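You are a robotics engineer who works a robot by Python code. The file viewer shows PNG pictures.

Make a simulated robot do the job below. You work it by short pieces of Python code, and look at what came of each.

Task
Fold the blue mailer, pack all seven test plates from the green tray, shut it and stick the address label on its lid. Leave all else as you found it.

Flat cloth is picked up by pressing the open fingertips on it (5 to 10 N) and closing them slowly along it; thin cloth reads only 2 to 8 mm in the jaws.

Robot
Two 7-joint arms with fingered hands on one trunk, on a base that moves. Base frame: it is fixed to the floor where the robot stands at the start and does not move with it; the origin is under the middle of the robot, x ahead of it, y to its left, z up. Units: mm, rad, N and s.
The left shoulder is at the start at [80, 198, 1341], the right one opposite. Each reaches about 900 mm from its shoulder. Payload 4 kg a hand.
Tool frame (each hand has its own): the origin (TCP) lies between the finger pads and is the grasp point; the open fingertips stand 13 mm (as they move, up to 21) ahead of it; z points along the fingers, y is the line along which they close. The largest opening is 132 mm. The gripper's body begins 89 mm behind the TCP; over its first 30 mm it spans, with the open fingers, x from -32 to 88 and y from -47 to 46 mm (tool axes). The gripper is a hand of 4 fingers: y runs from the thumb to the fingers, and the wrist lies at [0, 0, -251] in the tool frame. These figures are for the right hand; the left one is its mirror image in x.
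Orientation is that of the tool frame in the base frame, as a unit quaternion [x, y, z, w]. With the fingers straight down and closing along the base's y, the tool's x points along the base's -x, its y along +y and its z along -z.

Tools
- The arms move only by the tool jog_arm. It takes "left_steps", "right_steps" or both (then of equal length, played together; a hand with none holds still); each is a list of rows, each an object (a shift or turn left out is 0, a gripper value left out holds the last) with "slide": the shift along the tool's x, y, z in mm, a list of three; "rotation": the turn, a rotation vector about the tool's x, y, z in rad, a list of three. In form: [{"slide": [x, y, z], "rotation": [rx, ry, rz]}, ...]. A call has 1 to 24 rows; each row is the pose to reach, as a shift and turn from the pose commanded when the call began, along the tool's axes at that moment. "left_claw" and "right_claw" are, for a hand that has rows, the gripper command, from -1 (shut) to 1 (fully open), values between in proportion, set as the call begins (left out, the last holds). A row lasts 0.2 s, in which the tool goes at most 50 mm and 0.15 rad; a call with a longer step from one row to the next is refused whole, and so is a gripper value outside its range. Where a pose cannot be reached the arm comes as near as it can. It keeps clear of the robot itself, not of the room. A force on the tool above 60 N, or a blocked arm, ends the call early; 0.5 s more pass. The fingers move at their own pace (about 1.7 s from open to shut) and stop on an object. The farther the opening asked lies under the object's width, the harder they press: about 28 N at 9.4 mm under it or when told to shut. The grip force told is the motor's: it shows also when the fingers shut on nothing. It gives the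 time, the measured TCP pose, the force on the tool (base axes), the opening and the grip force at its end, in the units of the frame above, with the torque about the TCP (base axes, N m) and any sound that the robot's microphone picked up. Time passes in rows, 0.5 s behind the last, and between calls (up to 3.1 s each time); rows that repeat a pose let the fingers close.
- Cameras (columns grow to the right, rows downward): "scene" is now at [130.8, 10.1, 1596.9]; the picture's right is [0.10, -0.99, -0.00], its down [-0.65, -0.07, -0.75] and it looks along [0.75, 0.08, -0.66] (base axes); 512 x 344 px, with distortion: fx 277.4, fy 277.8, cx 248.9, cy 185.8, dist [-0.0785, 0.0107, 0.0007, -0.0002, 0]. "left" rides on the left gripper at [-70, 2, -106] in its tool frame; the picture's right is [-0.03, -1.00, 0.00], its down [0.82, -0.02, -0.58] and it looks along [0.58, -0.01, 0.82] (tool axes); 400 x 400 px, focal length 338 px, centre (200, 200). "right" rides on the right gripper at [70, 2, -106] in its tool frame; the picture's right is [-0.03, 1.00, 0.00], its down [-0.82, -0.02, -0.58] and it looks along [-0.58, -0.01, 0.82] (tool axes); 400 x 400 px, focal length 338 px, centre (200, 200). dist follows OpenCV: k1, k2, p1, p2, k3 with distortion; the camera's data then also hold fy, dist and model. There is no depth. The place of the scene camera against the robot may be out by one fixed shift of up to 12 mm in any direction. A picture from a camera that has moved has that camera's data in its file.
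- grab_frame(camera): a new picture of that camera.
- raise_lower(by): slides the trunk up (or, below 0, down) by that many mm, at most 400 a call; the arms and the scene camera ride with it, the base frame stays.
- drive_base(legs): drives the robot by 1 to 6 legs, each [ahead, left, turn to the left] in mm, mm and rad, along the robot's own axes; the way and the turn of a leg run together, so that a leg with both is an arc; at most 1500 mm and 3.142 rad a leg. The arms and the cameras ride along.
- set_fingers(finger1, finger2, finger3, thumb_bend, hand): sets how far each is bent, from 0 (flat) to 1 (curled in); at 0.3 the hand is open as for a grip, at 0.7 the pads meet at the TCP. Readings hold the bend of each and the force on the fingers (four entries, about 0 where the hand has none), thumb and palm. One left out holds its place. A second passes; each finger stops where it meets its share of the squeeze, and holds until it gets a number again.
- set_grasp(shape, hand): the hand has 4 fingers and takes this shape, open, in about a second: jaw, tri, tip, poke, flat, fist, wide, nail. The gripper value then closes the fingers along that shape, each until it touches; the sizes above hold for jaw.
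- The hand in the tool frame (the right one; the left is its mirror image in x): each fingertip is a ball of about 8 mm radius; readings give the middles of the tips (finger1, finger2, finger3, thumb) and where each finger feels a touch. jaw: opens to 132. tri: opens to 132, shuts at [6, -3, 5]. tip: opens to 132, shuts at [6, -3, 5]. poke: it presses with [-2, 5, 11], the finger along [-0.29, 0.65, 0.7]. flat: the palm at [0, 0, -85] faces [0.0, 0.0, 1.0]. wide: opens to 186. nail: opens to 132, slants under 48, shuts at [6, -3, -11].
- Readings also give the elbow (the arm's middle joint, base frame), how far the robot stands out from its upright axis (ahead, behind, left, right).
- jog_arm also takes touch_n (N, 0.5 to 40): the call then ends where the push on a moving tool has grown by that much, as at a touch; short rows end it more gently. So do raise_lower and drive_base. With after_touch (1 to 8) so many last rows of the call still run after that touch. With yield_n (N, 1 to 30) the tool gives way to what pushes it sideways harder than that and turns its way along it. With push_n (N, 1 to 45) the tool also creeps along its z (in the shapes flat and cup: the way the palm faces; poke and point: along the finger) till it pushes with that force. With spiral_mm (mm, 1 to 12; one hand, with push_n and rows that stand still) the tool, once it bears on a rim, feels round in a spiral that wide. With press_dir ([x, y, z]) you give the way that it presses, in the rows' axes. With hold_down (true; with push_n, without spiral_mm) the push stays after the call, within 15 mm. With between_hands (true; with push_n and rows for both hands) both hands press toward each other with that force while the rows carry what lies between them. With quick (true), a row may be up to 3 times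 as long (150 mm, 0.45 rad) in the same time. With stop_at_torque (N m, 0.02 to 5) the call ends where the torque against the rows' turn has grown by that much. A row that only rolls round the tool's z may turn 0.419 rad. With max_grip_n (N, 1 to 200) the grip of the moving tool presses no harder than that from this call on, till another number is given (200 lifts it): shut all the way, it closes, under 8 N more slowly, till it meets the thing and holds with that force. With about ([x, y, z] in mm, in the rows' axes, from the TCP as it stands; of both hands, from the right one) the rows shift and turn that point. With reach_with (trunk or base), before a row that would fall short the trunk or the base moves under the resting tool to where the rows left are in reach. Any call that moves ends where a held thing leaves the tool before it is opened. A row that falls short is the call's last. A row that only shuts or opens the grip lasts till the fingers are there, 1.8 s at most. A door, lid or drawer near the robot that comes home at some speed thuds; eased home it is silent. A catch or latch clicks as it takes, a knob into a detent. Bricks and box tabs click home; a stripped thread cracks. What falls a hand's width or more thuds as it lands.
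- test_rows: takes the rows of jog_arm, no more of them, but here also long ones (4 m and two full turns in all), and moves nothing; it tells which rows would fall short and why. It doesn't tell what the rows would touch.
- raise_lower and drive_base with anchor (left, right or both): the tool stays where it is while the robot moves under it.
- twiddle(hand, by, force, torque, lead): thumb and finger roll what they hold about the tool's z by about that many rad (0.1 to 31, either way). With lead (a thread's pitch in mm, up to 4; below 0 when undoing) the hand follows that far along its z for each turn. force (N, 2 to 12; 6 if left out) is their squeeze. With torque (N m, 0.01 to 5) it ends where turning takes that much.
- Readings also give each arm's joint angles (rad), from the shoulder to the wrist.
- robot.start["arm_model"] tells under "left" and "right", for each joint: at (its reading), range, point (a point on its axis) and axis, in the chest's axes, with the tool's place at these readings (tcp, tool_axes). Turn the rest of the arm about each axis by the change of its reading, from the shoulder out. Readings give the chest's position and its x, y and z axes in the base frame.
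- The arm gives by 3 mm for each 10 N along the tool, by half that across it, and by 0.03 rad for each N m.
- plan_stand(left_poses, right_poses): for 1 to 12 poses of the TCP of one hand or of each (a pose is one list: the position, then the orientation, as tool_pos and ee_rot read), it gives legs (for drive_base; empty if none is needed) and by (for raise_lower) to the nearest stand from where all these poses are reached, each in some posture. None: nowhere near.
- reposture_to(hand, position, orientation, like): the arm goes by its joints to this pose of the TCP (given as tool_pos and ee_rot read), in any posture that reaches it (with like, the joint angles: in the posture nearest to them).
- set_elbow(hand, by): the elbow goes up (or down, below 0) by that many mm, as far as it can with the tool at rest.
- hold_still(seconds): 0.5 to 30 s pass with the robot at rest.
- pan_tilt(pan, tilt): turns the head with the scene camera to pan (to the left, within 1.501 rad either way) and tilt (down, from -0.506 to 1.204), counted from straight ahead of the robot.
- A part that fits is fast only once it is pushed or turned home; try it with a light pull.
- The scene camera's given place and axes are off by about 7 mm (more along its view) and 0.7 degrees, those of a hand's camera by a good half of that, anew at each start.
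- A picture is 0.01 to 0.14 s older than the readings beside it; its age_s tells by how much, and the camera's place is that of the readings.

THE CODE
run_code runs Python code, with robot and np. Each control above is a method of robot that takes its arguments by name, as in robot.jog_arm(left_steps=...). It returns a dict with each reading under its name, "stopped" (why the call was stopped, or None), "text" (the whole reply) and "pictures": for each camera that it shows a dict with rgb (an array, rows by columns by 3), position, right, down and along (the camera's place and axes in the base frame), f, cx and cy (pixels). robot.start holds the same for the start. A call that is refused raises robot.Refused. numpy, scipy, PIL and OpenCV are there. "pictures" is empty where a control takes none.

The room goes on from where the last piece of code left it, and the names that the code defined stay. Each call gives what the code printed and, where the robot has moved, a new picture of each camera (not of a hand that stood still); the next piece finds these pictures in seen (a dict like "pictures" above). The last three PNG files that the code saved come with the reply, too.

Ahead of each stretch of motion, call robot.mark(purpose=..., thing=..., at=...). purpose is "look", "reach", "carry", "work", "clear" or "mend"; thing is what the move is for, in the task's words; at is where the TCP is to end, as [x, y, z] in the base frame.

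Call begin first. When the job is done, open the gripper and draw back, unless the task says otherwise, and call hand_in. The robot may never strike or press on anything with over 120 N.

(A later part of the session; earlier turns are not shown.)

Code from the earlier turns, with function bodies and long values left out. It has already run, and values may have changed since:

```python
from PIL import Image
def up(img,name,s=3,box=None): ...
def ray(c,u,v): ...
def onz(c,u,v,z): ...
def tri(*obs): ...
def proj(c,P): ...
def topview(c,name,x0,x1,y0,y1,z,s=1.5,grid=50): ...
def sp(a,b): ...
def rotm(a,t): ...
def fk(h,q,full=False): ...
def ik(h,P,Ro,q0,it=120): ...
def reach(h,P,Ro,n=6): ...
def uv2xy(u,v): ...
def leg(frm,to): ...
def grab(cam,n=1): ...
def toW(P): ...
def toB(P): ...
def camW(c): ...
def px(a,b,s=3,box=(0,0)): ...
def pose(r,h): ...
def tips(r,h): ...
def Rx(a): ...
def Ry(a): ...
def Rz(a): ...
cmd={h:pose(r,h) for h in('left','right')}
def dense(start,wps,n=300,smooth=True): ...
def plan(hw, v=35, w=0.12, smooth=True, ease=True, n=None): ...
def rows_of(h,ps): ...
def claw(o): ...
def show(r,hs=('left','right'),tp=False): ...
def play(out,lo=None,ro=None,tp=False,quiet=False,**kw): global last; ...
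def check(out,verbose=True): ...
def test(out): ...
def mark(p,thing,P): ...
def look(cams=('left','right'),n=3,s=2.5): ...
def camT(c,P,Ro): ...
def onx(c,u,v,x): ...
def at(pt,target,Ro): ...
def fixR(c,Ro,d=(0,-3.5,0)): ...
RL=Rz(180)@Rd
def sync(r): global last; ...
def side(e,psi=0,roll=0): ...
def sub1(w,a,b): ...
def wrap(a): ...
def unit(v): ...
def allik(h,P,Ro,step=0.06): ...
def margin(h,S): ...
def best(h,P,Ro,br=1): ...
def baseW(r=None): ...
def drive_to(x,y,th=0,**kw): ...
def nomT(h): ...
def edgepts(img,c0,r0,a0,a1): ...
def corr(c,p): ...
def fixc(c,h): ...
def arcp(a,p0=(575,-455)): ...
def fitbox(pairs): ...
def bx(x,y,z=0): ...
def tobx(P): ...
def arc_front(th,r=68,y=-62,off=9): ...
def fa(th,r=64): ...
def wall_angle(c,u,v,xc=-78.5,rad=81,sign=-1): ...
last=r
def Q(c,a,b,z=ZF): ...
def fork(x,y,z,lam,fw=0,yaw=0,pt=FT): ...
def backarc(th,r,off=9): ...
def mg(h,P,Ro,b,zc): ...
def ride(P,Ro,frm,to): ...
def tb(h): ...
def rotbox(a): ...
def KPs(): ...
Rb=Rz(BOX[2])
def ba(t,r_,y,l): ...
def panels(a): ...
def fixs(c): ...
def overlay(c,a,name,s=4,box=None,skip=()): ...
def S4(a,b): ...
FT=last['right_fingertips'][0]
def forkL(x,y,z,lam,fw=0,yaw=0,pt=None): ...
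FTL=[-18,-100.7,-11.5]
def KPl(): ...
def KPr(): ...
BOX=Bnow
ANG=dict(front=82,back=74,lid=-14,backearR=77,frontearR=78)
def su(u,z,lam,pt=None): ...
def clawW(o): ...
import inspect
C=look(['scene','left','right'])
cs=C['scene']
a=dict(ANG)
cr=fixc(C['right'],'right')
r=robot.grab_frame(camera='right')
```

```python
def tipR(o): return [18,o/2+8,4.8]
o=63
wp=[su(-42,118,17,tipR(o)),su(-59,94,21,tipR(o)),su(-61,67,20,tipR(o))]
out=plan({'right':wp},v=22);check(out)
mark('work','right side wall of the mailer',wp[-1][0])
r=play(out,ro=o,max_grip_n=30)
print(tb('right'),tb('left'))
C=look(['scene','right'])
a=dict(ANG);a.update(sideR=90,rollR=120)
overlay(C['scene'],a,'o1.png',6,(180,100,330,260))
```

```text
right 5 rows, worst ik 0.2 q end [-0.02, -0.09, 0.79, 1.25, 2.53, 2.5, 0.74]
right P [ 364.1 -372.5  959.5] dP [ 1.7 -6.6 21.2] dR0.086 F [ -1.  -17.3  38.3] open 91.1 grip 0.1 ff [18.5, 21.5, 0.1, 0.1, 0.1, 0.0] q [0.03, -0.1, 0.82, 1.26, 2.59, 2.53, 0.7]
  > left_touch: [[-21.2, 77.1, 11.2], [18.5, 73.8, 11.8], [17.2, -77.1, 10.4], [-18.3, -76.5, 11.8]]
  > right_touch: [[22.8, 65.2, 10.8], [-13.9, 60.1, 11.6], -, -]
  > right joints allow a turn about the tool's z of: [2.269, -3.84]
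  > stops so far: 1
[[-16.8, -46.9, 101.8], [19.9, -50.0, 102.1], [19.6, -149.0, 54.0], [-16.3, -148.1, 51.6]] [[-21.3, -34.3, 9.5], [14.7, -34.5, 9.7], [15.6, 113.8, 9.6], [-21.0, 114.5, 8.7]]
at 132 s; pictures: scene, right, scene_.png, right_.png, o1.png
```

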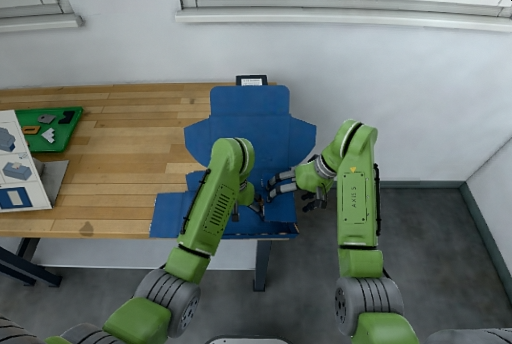

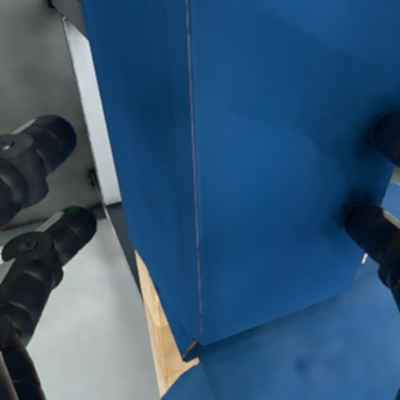

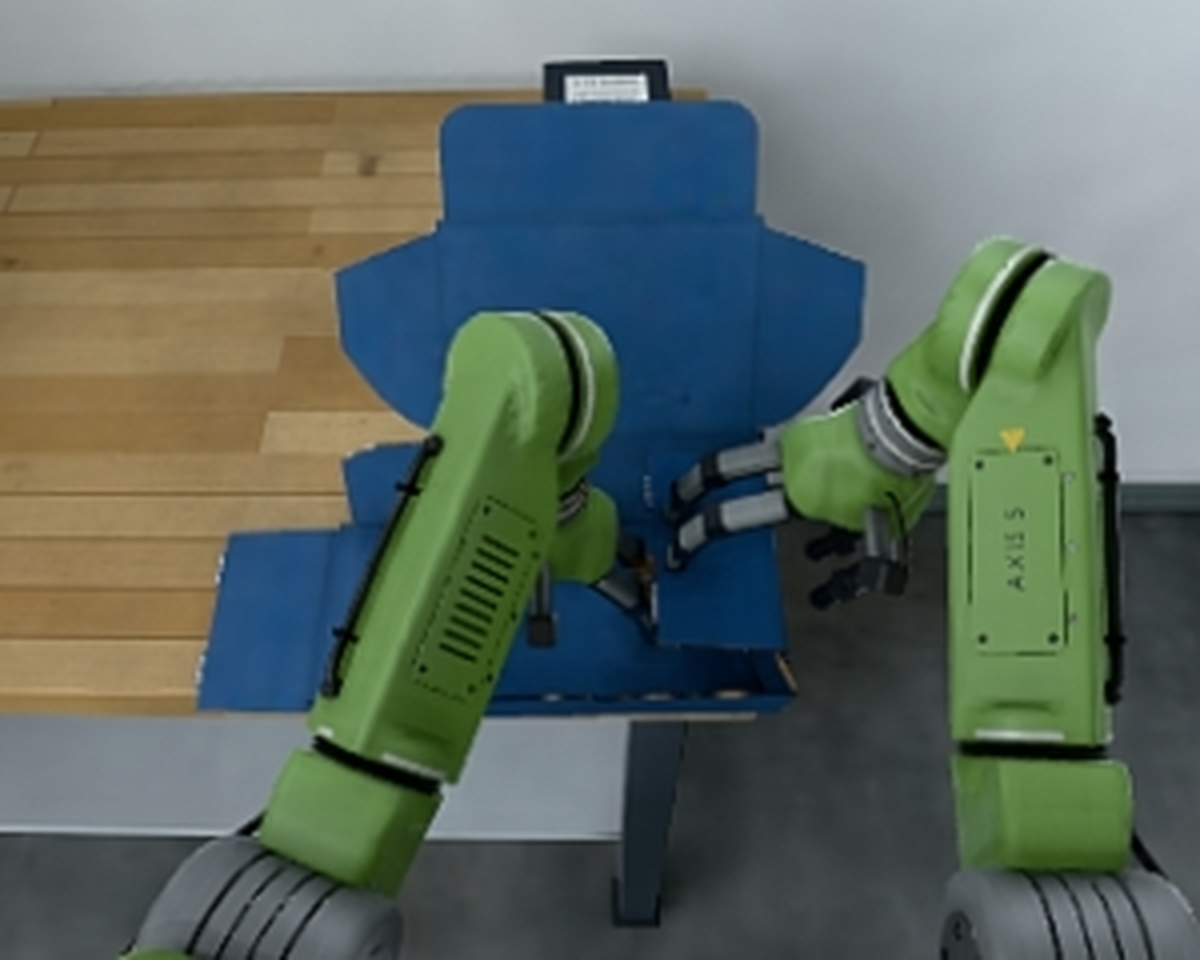

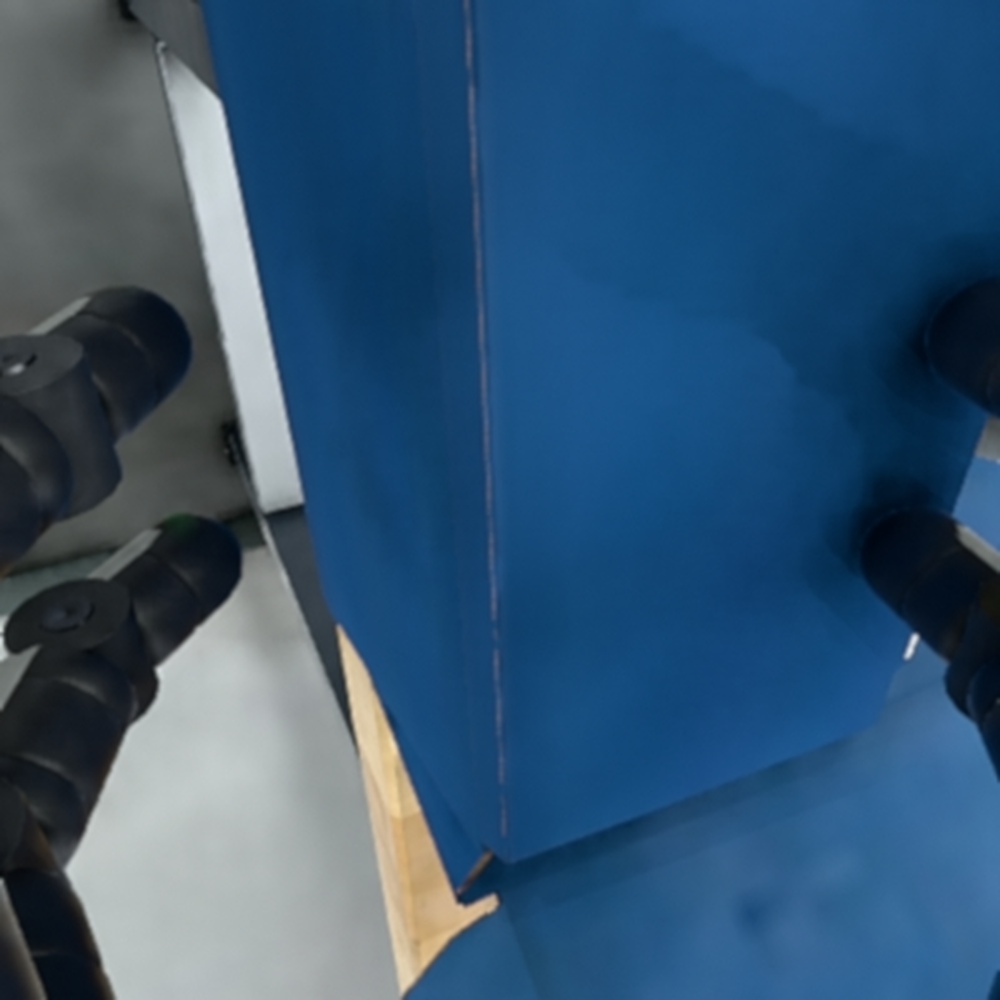

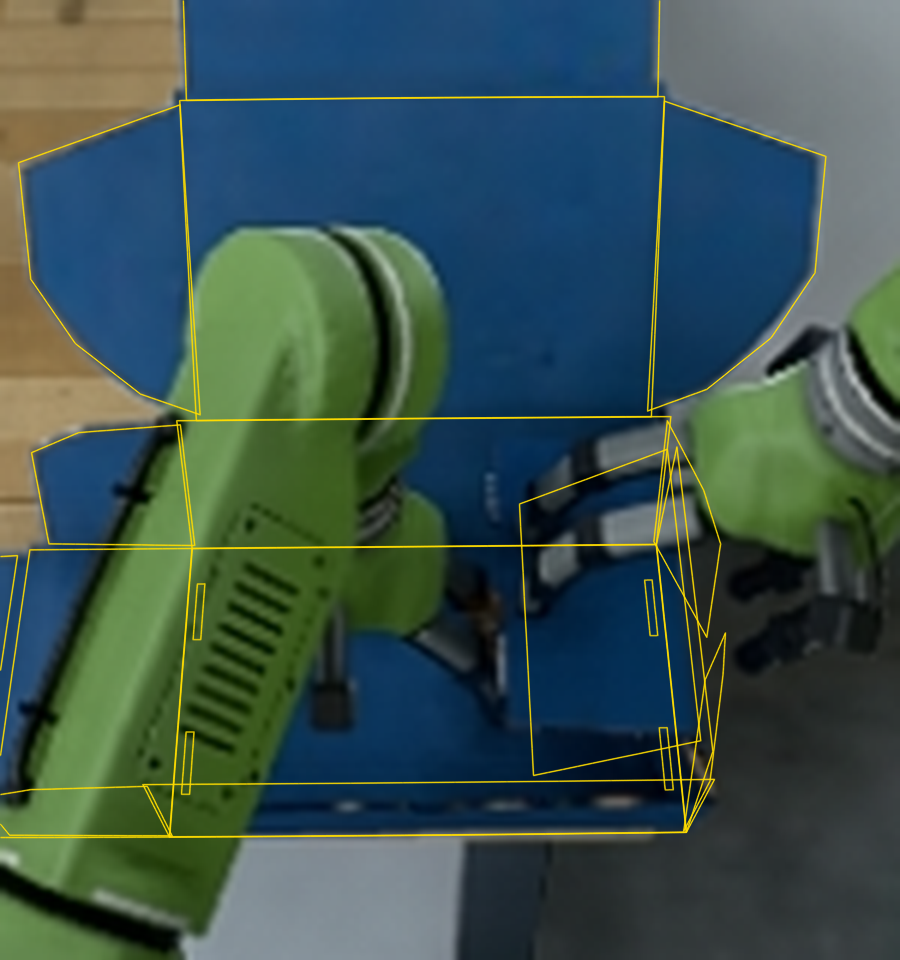

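```python
cr=fixc(camW(grab('right',6)),'right')
im=np.asarray(cr['rgb']).astype(float)
g=im[...,2]*0.6+im[...,1]*0.8+im[...,0]*0.6
crop=g[230:400,120:290]
e=np.clip((crop-60)/(190-60),0,1)*255
Image.fromarray(e.astype(np.uint8)).resize((1020,1020),Image.BICUBIC).save('o1.png')
a=dict(ANG);a.update(sideR=94,rollR=80)
overlay(cr,a,'o2.png',2.5)
cs=camW(grab('scene',8))
ims=np.asarray(cs['rgb']).astype(float)[160:250,240:320]
Image.fromarray(np.clip((ims/255)**0.7*330,0,255).astype(np.uint8)).resize((960,1080),Image.LANCZOS).save('o3.png')
print(tobx(cr['position']), last['left_finger forces'], last['left_force'], last['right_moment'])
```

```text
[ -65.  -144.6  168.8] [13.3, 2.6, 6.3, 0.0, 13.8, 0.0] [2.6, -2.4, 33.2] [0.74, -2.56, 0.11]
at 132 s; pictures: o1.png, o2.png, o3.png
```

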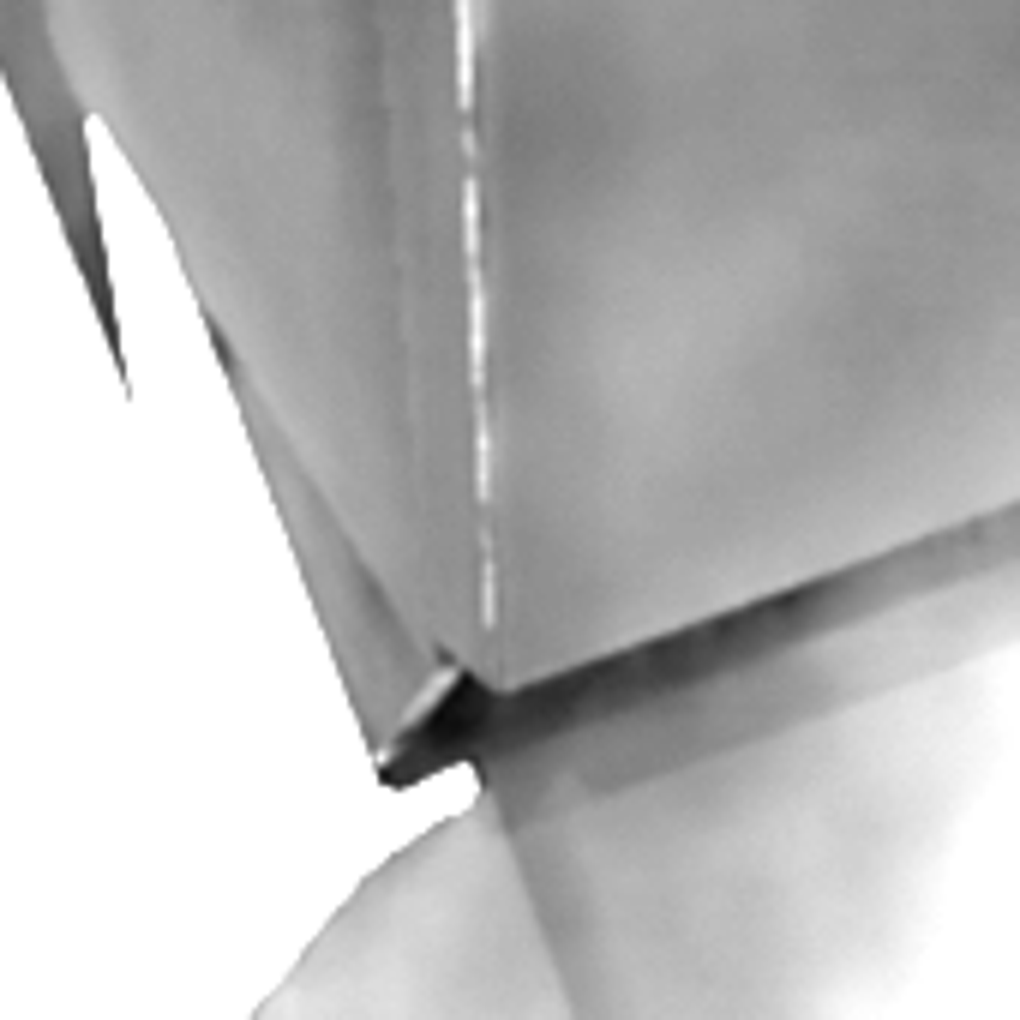

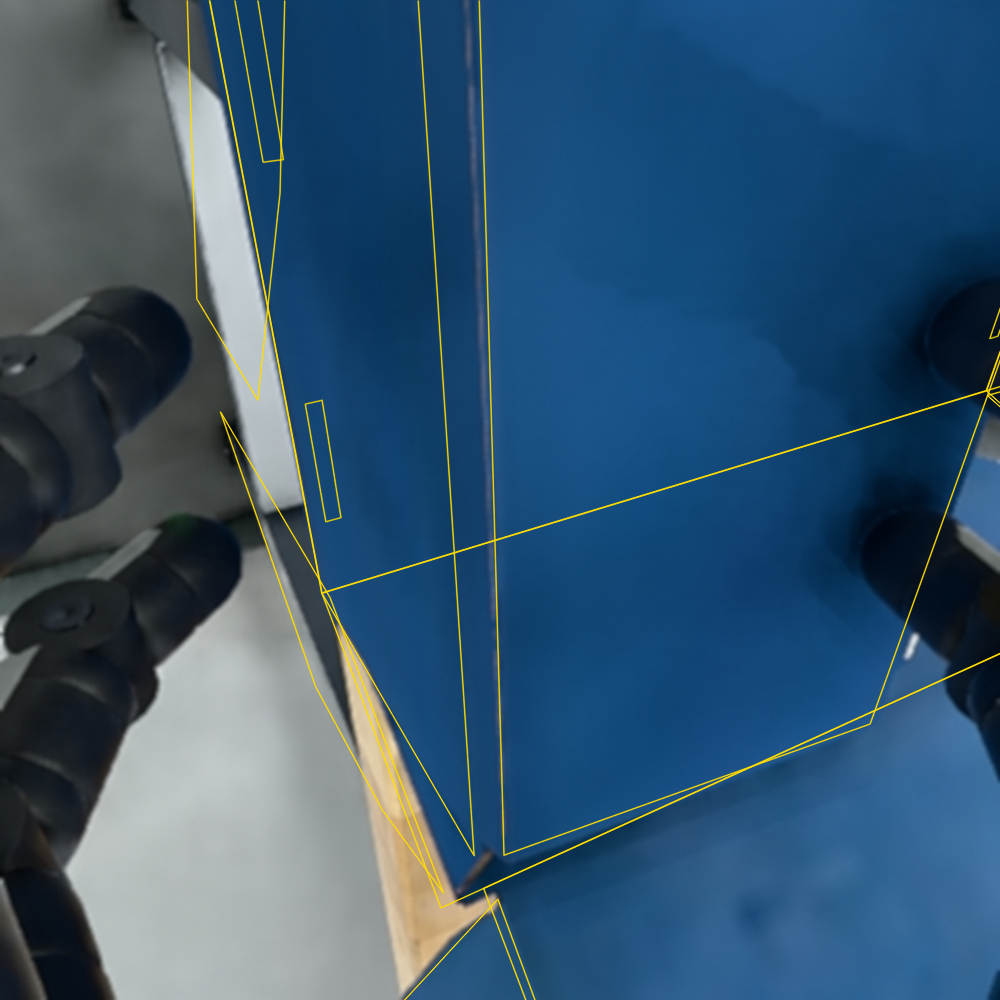

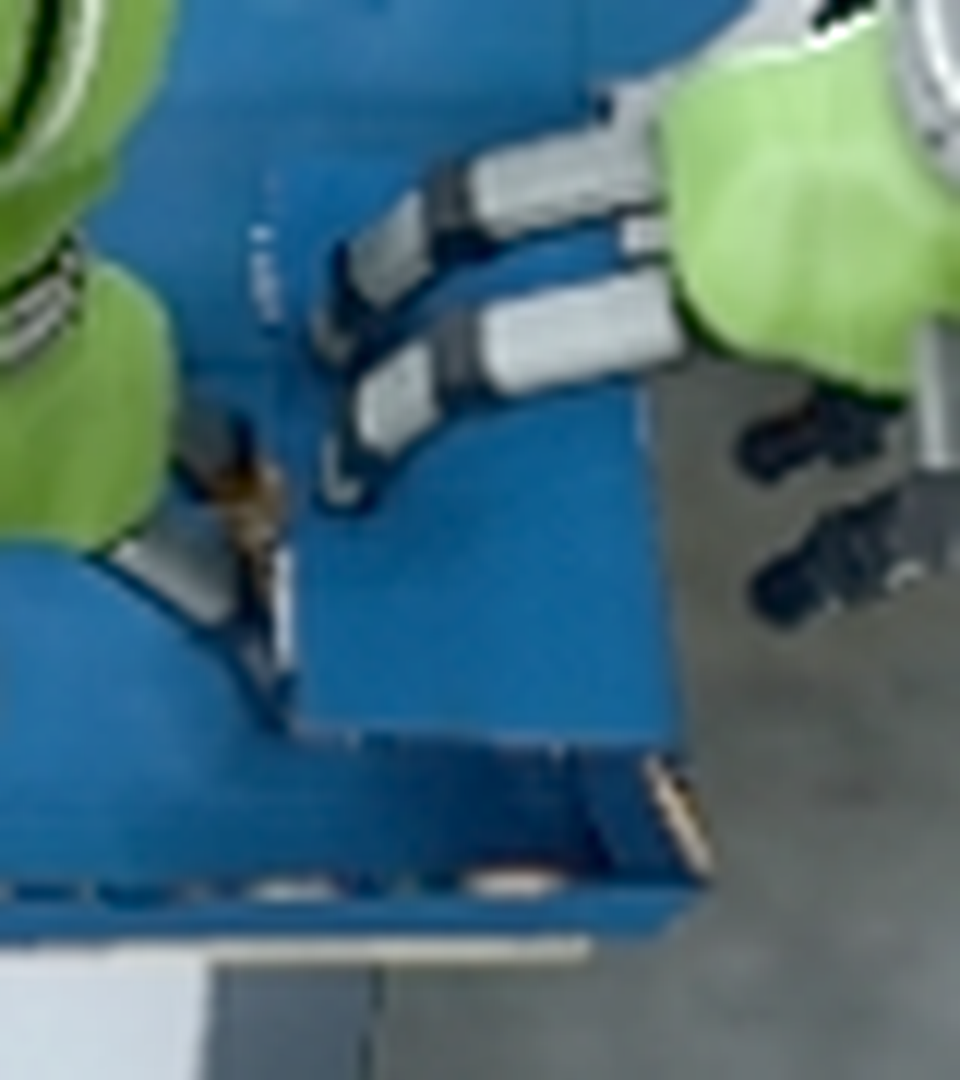

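```python
a=dict(ANG);a.update(sideR=94,rollR=80,backearR=103,frontearR=103,front=78,back=73.5)
overlay(cr,a,'o1.png',8,(150,280,270,400),skip=('slot','dust','lid','tuck','floor'))
overlay(cs,a,'o2.png',12,(240,160,320,250),skip=('slot','dust','lid','tuck'))
P=panels(a)
print(P['backearR'].round(1),P['frontearR'].round(1),P['innerR'].round(1),P['sideR'].round(1))
```

```text
[[  80.1 -118.     2.9]
 [  10.6 -101.1   25.6]
 [  27.3 -101.1   82.2]
 [  54.1 -106.8   86.7]
 [ 101.9 -118.    76.7]] [[ -79.9 -118.     3. ]
 [  -8.9 -101.1   20.1]
 [ -21.1 -101.1   77.8]
 [ -47.4 -106.8   84.5]
 [ -95.9 -118.    78.3]] [[ -76.  -109.5   89.1]
 [ -72.5  -31.4   97.3]
 [  72.5  -31.4   97.3]
 [  76.  -109.5   89.1]] [[ -79.5 -119.5    1. ]
 [ -79.5 -113.6   84.8]
 [  79.5 -113.6   84.8]
 [  79.5 -119.5    1. ]]
at 132 s; pictures: o1.png, o2.png
```

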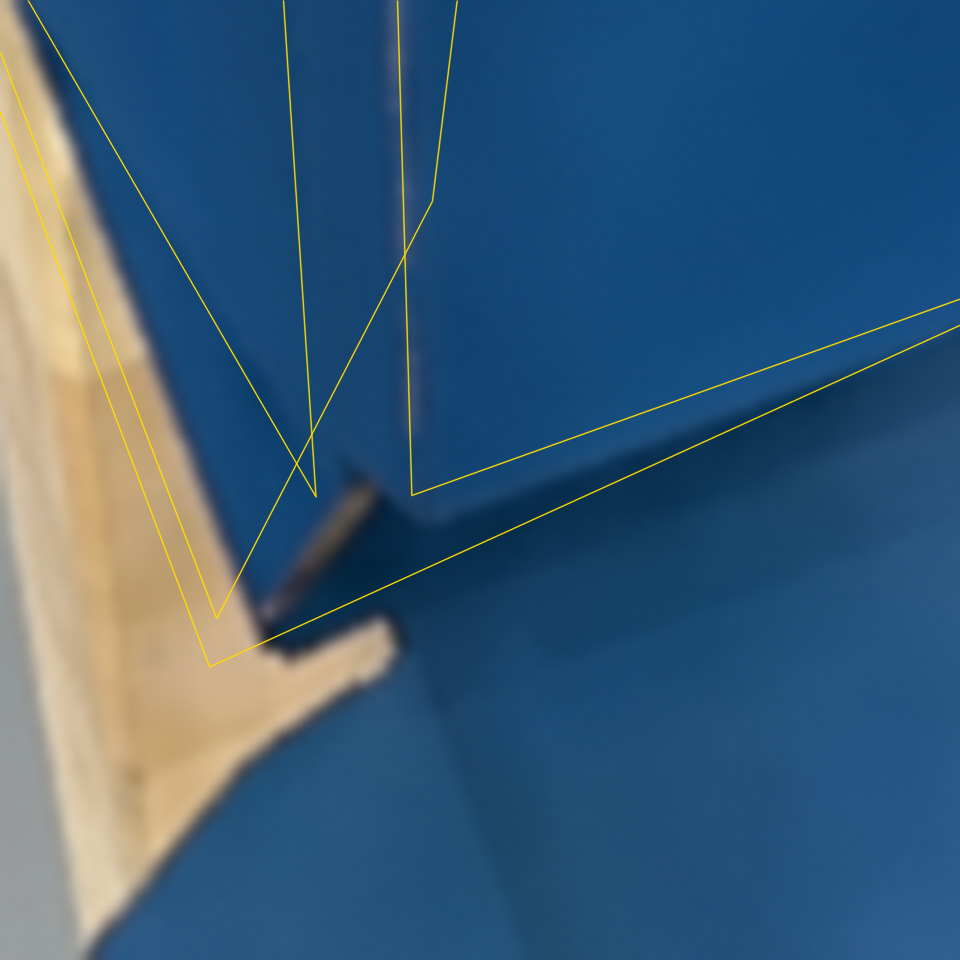

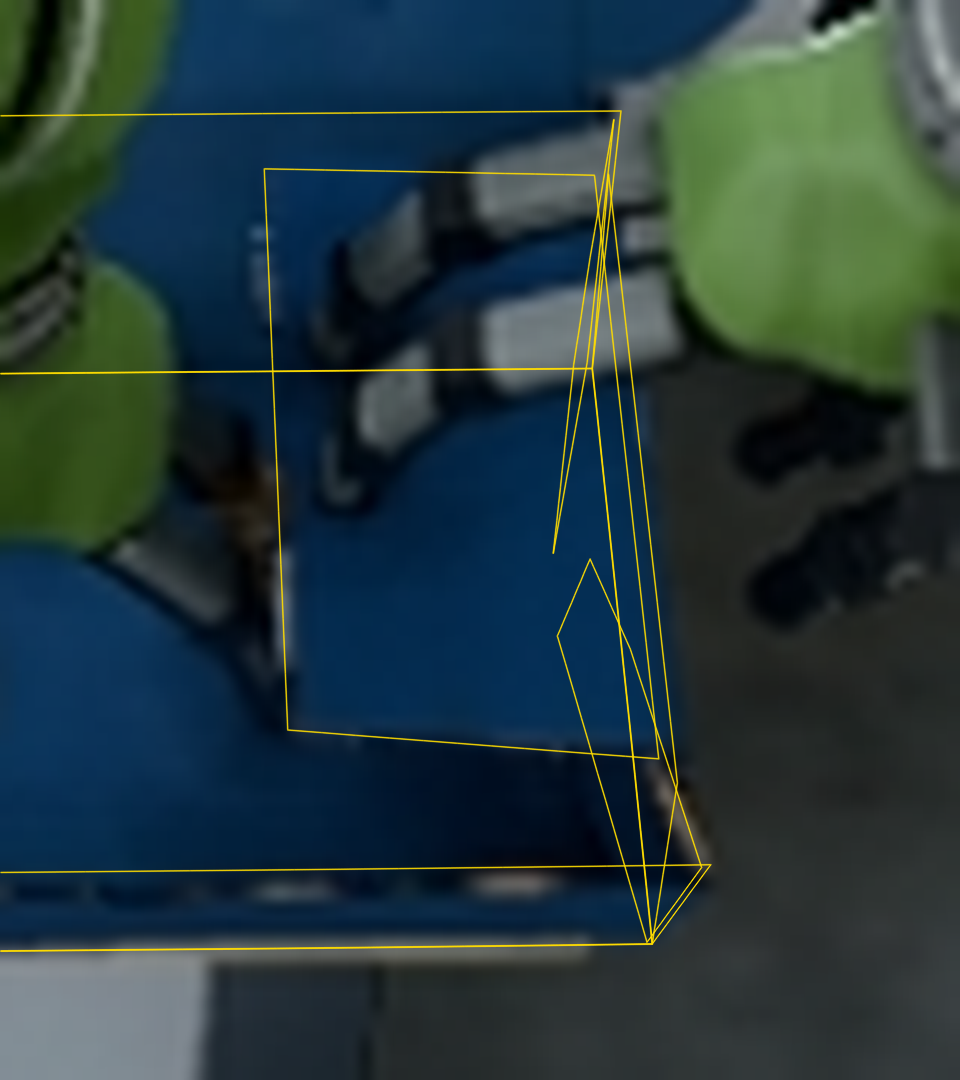

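```python
o=63
wp=[su(-58,97,21,tipR(o)),su(-52,104,21,tipR(o))]
out=plan({'right':wp},v=16);check(out)
mark('mend','right side wall of the mailer',wp[-1][0])
r=play(out)
print(tb('right'),tb('left'))
cr=fixc(camW(grab('right',4)),'right');cs=camW(grab('scene',6))
a=dict(ANG);a.update(sideR=88,rollR=84,backearR=90,frontearR=90,front=76,back=73.5)
overlay(cr,a,'o1.png',2.5,skip=('slot','dust','lid','tuck','floor'))
overlay(cs,a,'o2.png',12,(240,160,320,250),skip=('slot','dust','lid','tuck'))
```

```text
right 3 rows, worst ik 0.0 q end [0.0, -0.09, 0.91, 1.19, 2.44, 2.64, 0.63]
right P [ 361.6 -372.8  976.5] dP [-0.9  2.1  1.9] dR0.005 F [-0.5 -0.1  1.6] open 80.7 grip 0.0 ff [2.0, 0.1, 0.0, 0.0, 0.0, 0.0] q [0.01, -0.12, 0.94, 1.2, 2.44, 2.66, 0.61]
  > left_touch: [[-20.2, 77.2, 10.9], [17.8, 75.5, 11.2], [17.6, -77.4, 11.4], [-18.8, -75.7, 11.2]]
  > right_touch: [[19.3, 42.3, 14.7], -, -, -]
  > right joints allow a turn about the tool's z of: [2.443, -3.84]
  > stops so far: 1
[[-19.1, -62.3, 105.8], [17.2, -57.1, 108.5], [16.4, -150.6, 73.3], [-19.4, -150.4, 71.7]] [[-22.3, -33.7, 8.7], [13.7, -33.5, 9.3], [15.3, 115.0, 8.9], [-22.2, 114.3, 9.0]]
at 134 s; pictures: scene, right, o1.png, o2.png
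```

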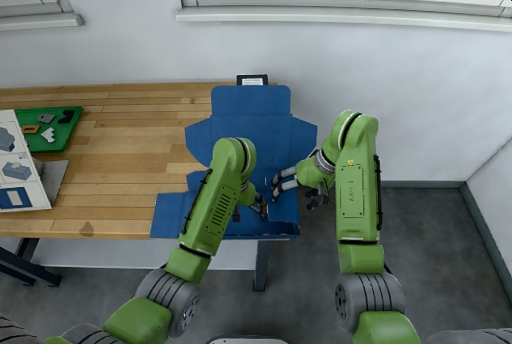

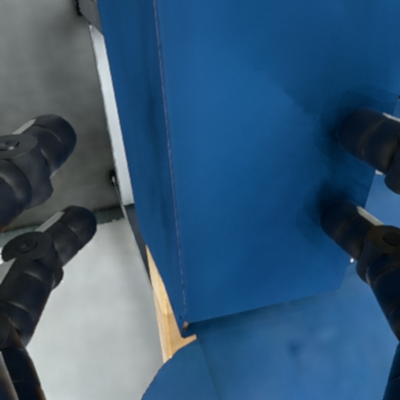

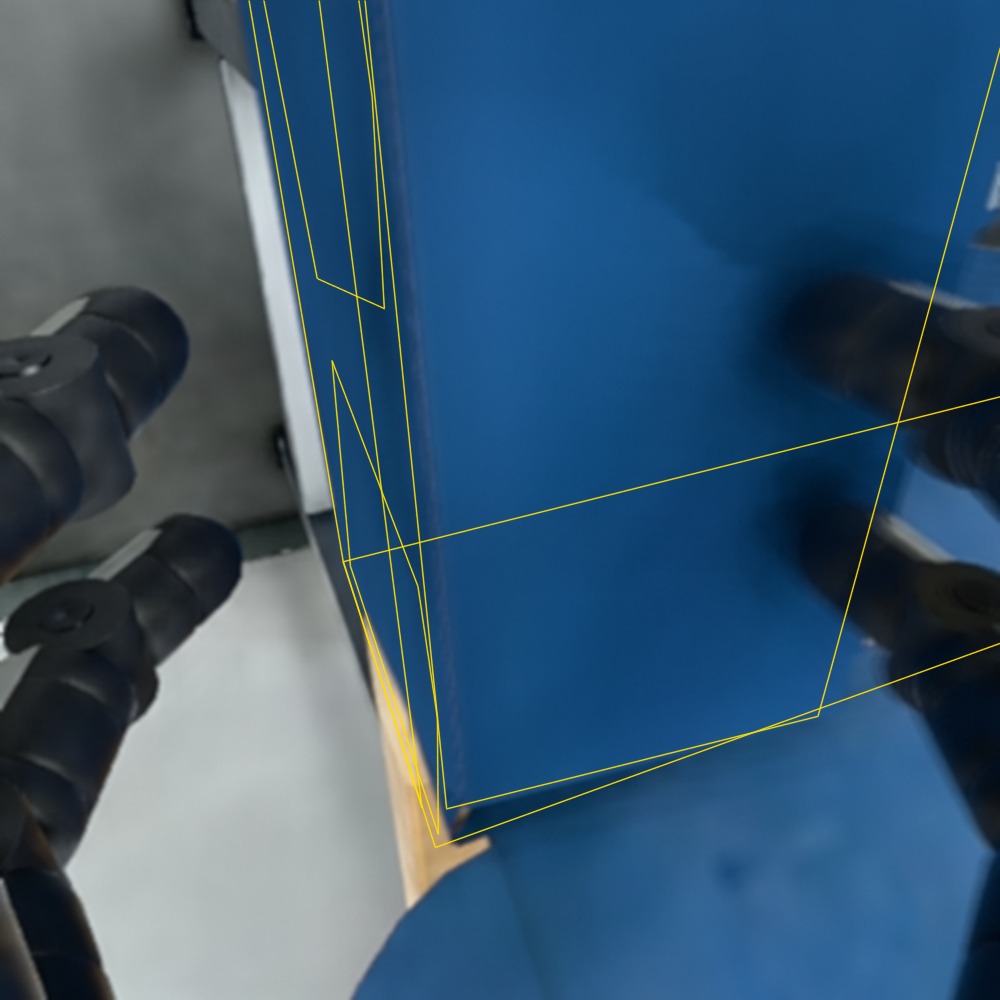

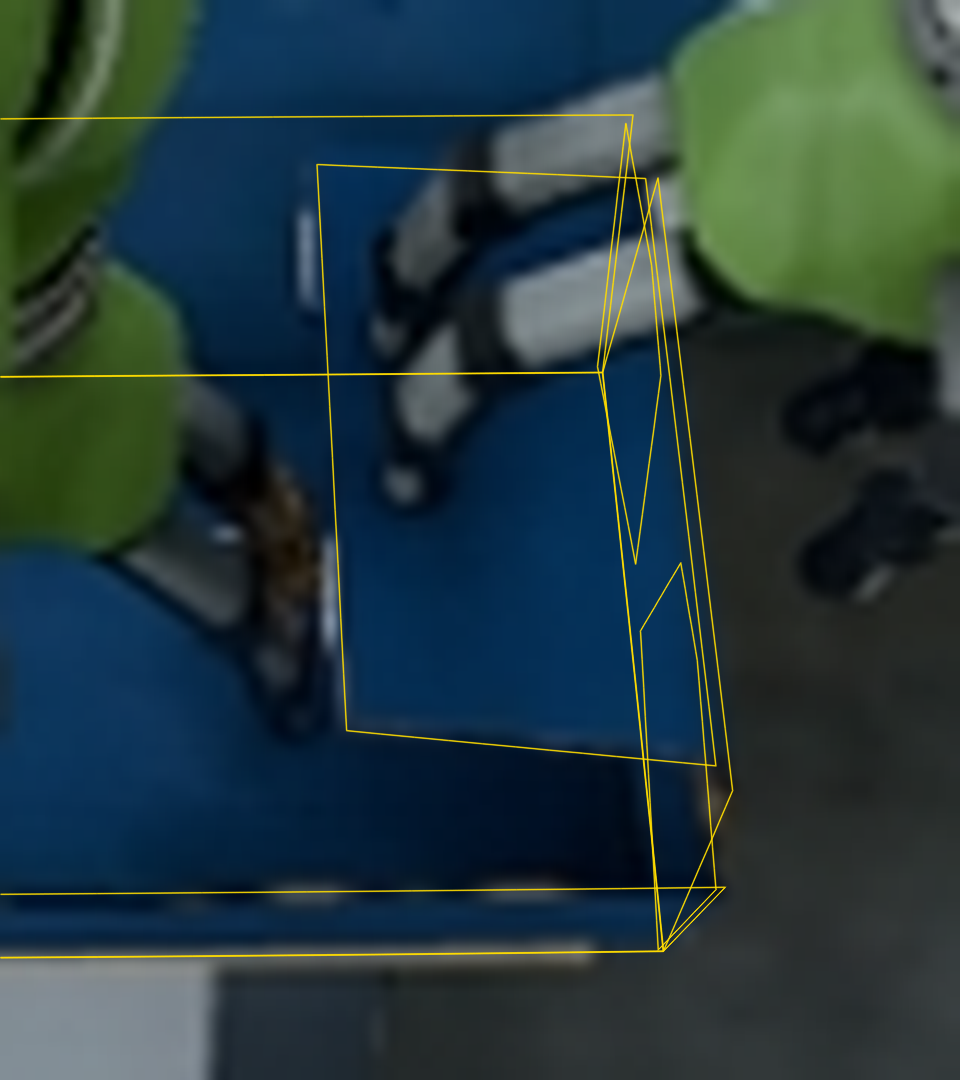

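```python
o=50
wp=[su(-50,94,21,tipR(o)),su(-51,76,16,tipR(o)),su(-54,55,10,tipR(o))]
out=plan({'right':wp},v=8,ease=False);check(out)
mark('work','right side wall of the mailer',wp[-1][0])
r=play(out,ro=o,touch_n=12)
print(tb('right'),tb('left'))
cr=fixc(camW(grab('right',4)),'right');cs=camW(grab('scene',6))
a=dict(ANG);a.update(sideR=88,rollR=135,backearR=90,frontearR=90,front=78,back=76)
overlay(cr,a,'o1.png',2.5,skip=('slot','dust','lid','tuck','floor'))
overlay(cs,a,'o2.png',12,(240,160,320,250),skip=('slot','dust','lid','tuck'))
```

```text
right 6 rows, worst ik 0.2 q end [-0.11, -0.09, 0.84, 1.21, 2.33, 2.51, 0.75]
STOPPED: stopped in row 3 (right hand): the force on the tool changed by as much as was asked; the commanded pose now lies on the row's line, as far along as the tool got
right P [ 362.8 -368.9  971.1] dP [0. 0. 0.] dR0.000 F [0.3 1.6 6.5] open 72.5 grip 2.4 ff [3.1, 2.4, 0.1, 0.1, 0.0, 0.0] q [-0.0, -0.11, 0.91, 1.22, 2.44, 2.63, 0.64]
  > left_touch: [[-20.3, 78.0, 10.9], [18.1, 74.1, 10.7], [17.0, -77.6, 10.9], [-18.6, -75.7, 10.4]]
  > right_touch: [[21.1, 49.6, 14.4], [-15.7, 50.7, 13.9], -, -]
  > right joints allow a turn about the tool's z of: [2.443, -3.84]
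  > stops so far: 1
  > stopped in row 3 (right hand): the force on the tool changed by as much as was asked; the commanded pose now lies on the row's line, as far along as the tool got
[[-18.4, -53.5, 103.1], [18.0, -53.3, 103.2], [18.4, -134.5, 73.1], [-18.9, -138.6, 72.3]] [[-22.5, -34.3, 9.5], [13.7, -34.2, 9.4], [14.8, 113.4, 7.9], [-22.0, 113.8, 8.9]]
at 136 s; pictures: scene, right, o1.png, o2.png
```

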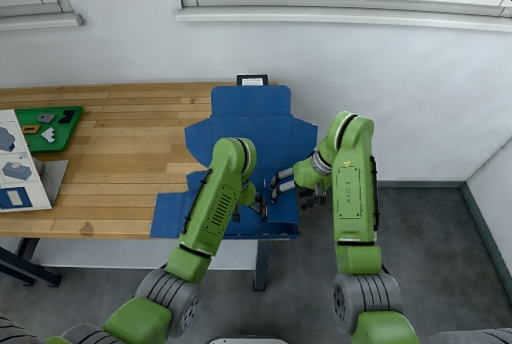

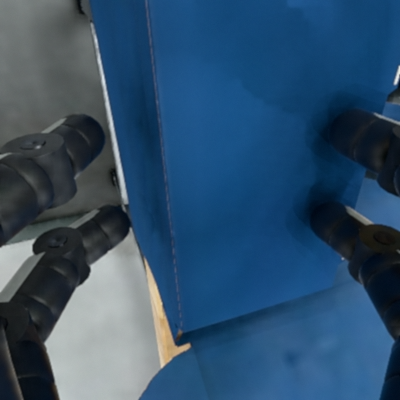

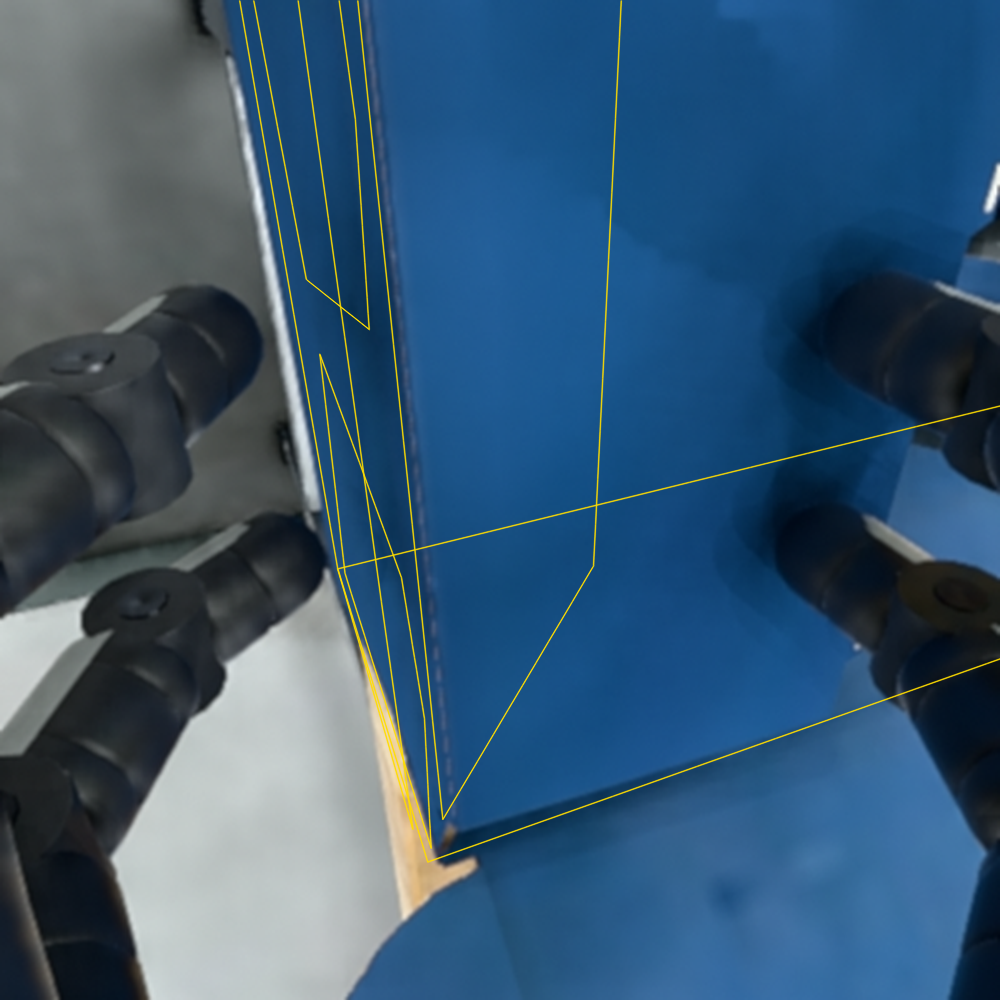

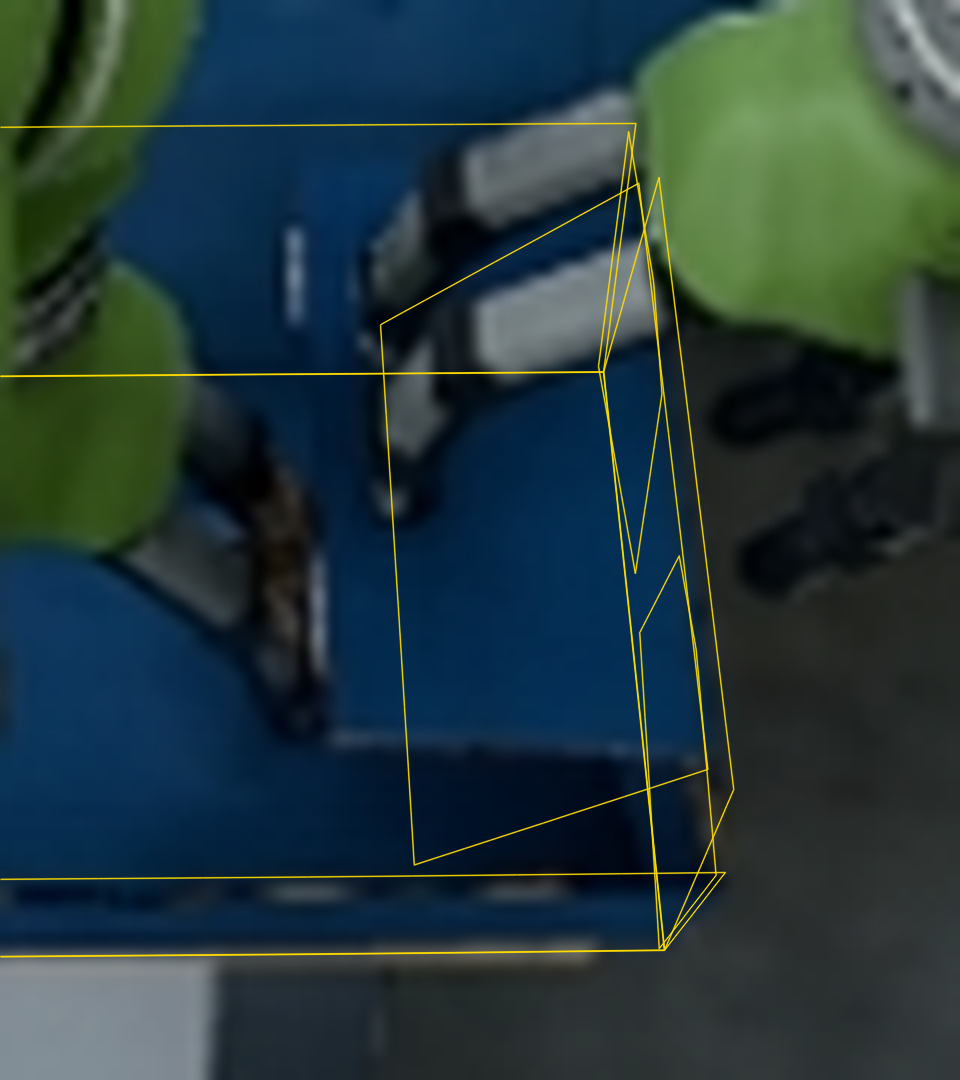

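```python
RLb=Rb@RL
P0,R0=pose(last,'left');cmd['left']=(P0-[0,0,17],R0)
wp=[(bx(-5,44,22),RLb),(bx(-15,48,70),RLb),(bx(-55,30,112),RLb),(bx(-112,-5,112),RLb),(bx(-140,-14,92),RLb),(bx(-136,-15,70),RLb)]
out=plan({'left':wp},v=28);check(out);test(out)
for t in [(211,158,215),(211,158,185),(140,158,195),(115,158,200)]:
    for fw in (0,10,20):
        print(t,fw,round(mg('left',bx(*t),Rb@Ry(-fw)@RL,(-134,-264,0),1364),2),end=' | ')
    print()
```

```text
left 11 rows, worst ik 0.3 q end [-0.66, -0.39, 1.05, 1.37, 1.95, 2.75, 1.05]
every row is in reach
left fingertips at the last pose, as now bent (base frame): [[394.0, 394.0, 946.0], [403.0, 360.0, 946.0], [546.0, 397.0, 945.0], [537.0, 433.0, 946.0]]
(211, 158, 215) 0 0.4 | (211, 158, 215) 10 0.55 | (211, 158, 215) 20 0.57 | 
(211, 158, 185) 0 0.54 | (211, 158, 185) 10 0.57 | (211, 158, 185) 20 0.57 | 
(140, 158, 195) 0 0.29 | (140, 158, 195) 10 0.43 | (140, 158, 195) 20 0.57 | 
(115, 158, 200) 0 0.23 | (115, 158, 200) 10 0.4 | (115, 158, 200) 20 0.46 |
at 136 s; pictures: scene
```

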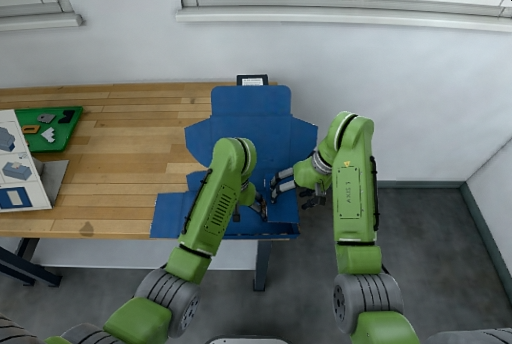

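```python
mark('mend','front wall of the mailer',wp[-1][0])
r=play(out,lo=14)
print(tb('left'),tb('right'),r['right_force'],r['right_opening'],r['right_finger forces'])
cs=camW(grab('scene',4));cl=fixc(camW(grab('left',3)),'left')
a=dict(ANG);a.update(sideR=89,rollR=85,backearR=90,frontearR=90,front=75,back=73.5)
overlay(cl,a,'o1.png',2.5,skip=('slot',))
overlay(cs,a,'o2.png',5,(140,70,340,270),skip=('slot',))
```

```text
left P [ 223.4 -282.7  952. ] dP [-1.7  3.1  1.7] dR0.014 F [-0.1 -0.2 -0.2] open 36.4 grip 0.1 ff [0.0, 0.0, 0.1, 0.0, 0.0, 0.0] q [-0.66, -0.41, 1.08, 1.36, 1.91, 2.8, 1.01]
  > right_touch: [[18.6, 45.1, 14.6], [-17.5, 44.2, 13.5], -, -]
  > left joints allow a turn about the tool's z of: [4.363, -1.92]
  > stops so far: 1
[[-155.6, -26.2, 66.4], [-119.8, -26.6, 66.1], [-119.4, 4.3, 66.1], [-156.6, 24.0, 67.2]] [[-14.7, -56.7, 100.5], [21.1, -58.6, 101.7], [20.8, -138.5, 72.3], [-16.3, -137.7, 73.4]] [3.3, 0.0, 10.0] 70.7 [4.9, 4.5, 0.1, 0.0, 0.0, 0.0]
at 139 s; pictures: scene, left, o1.png, o2.png
```

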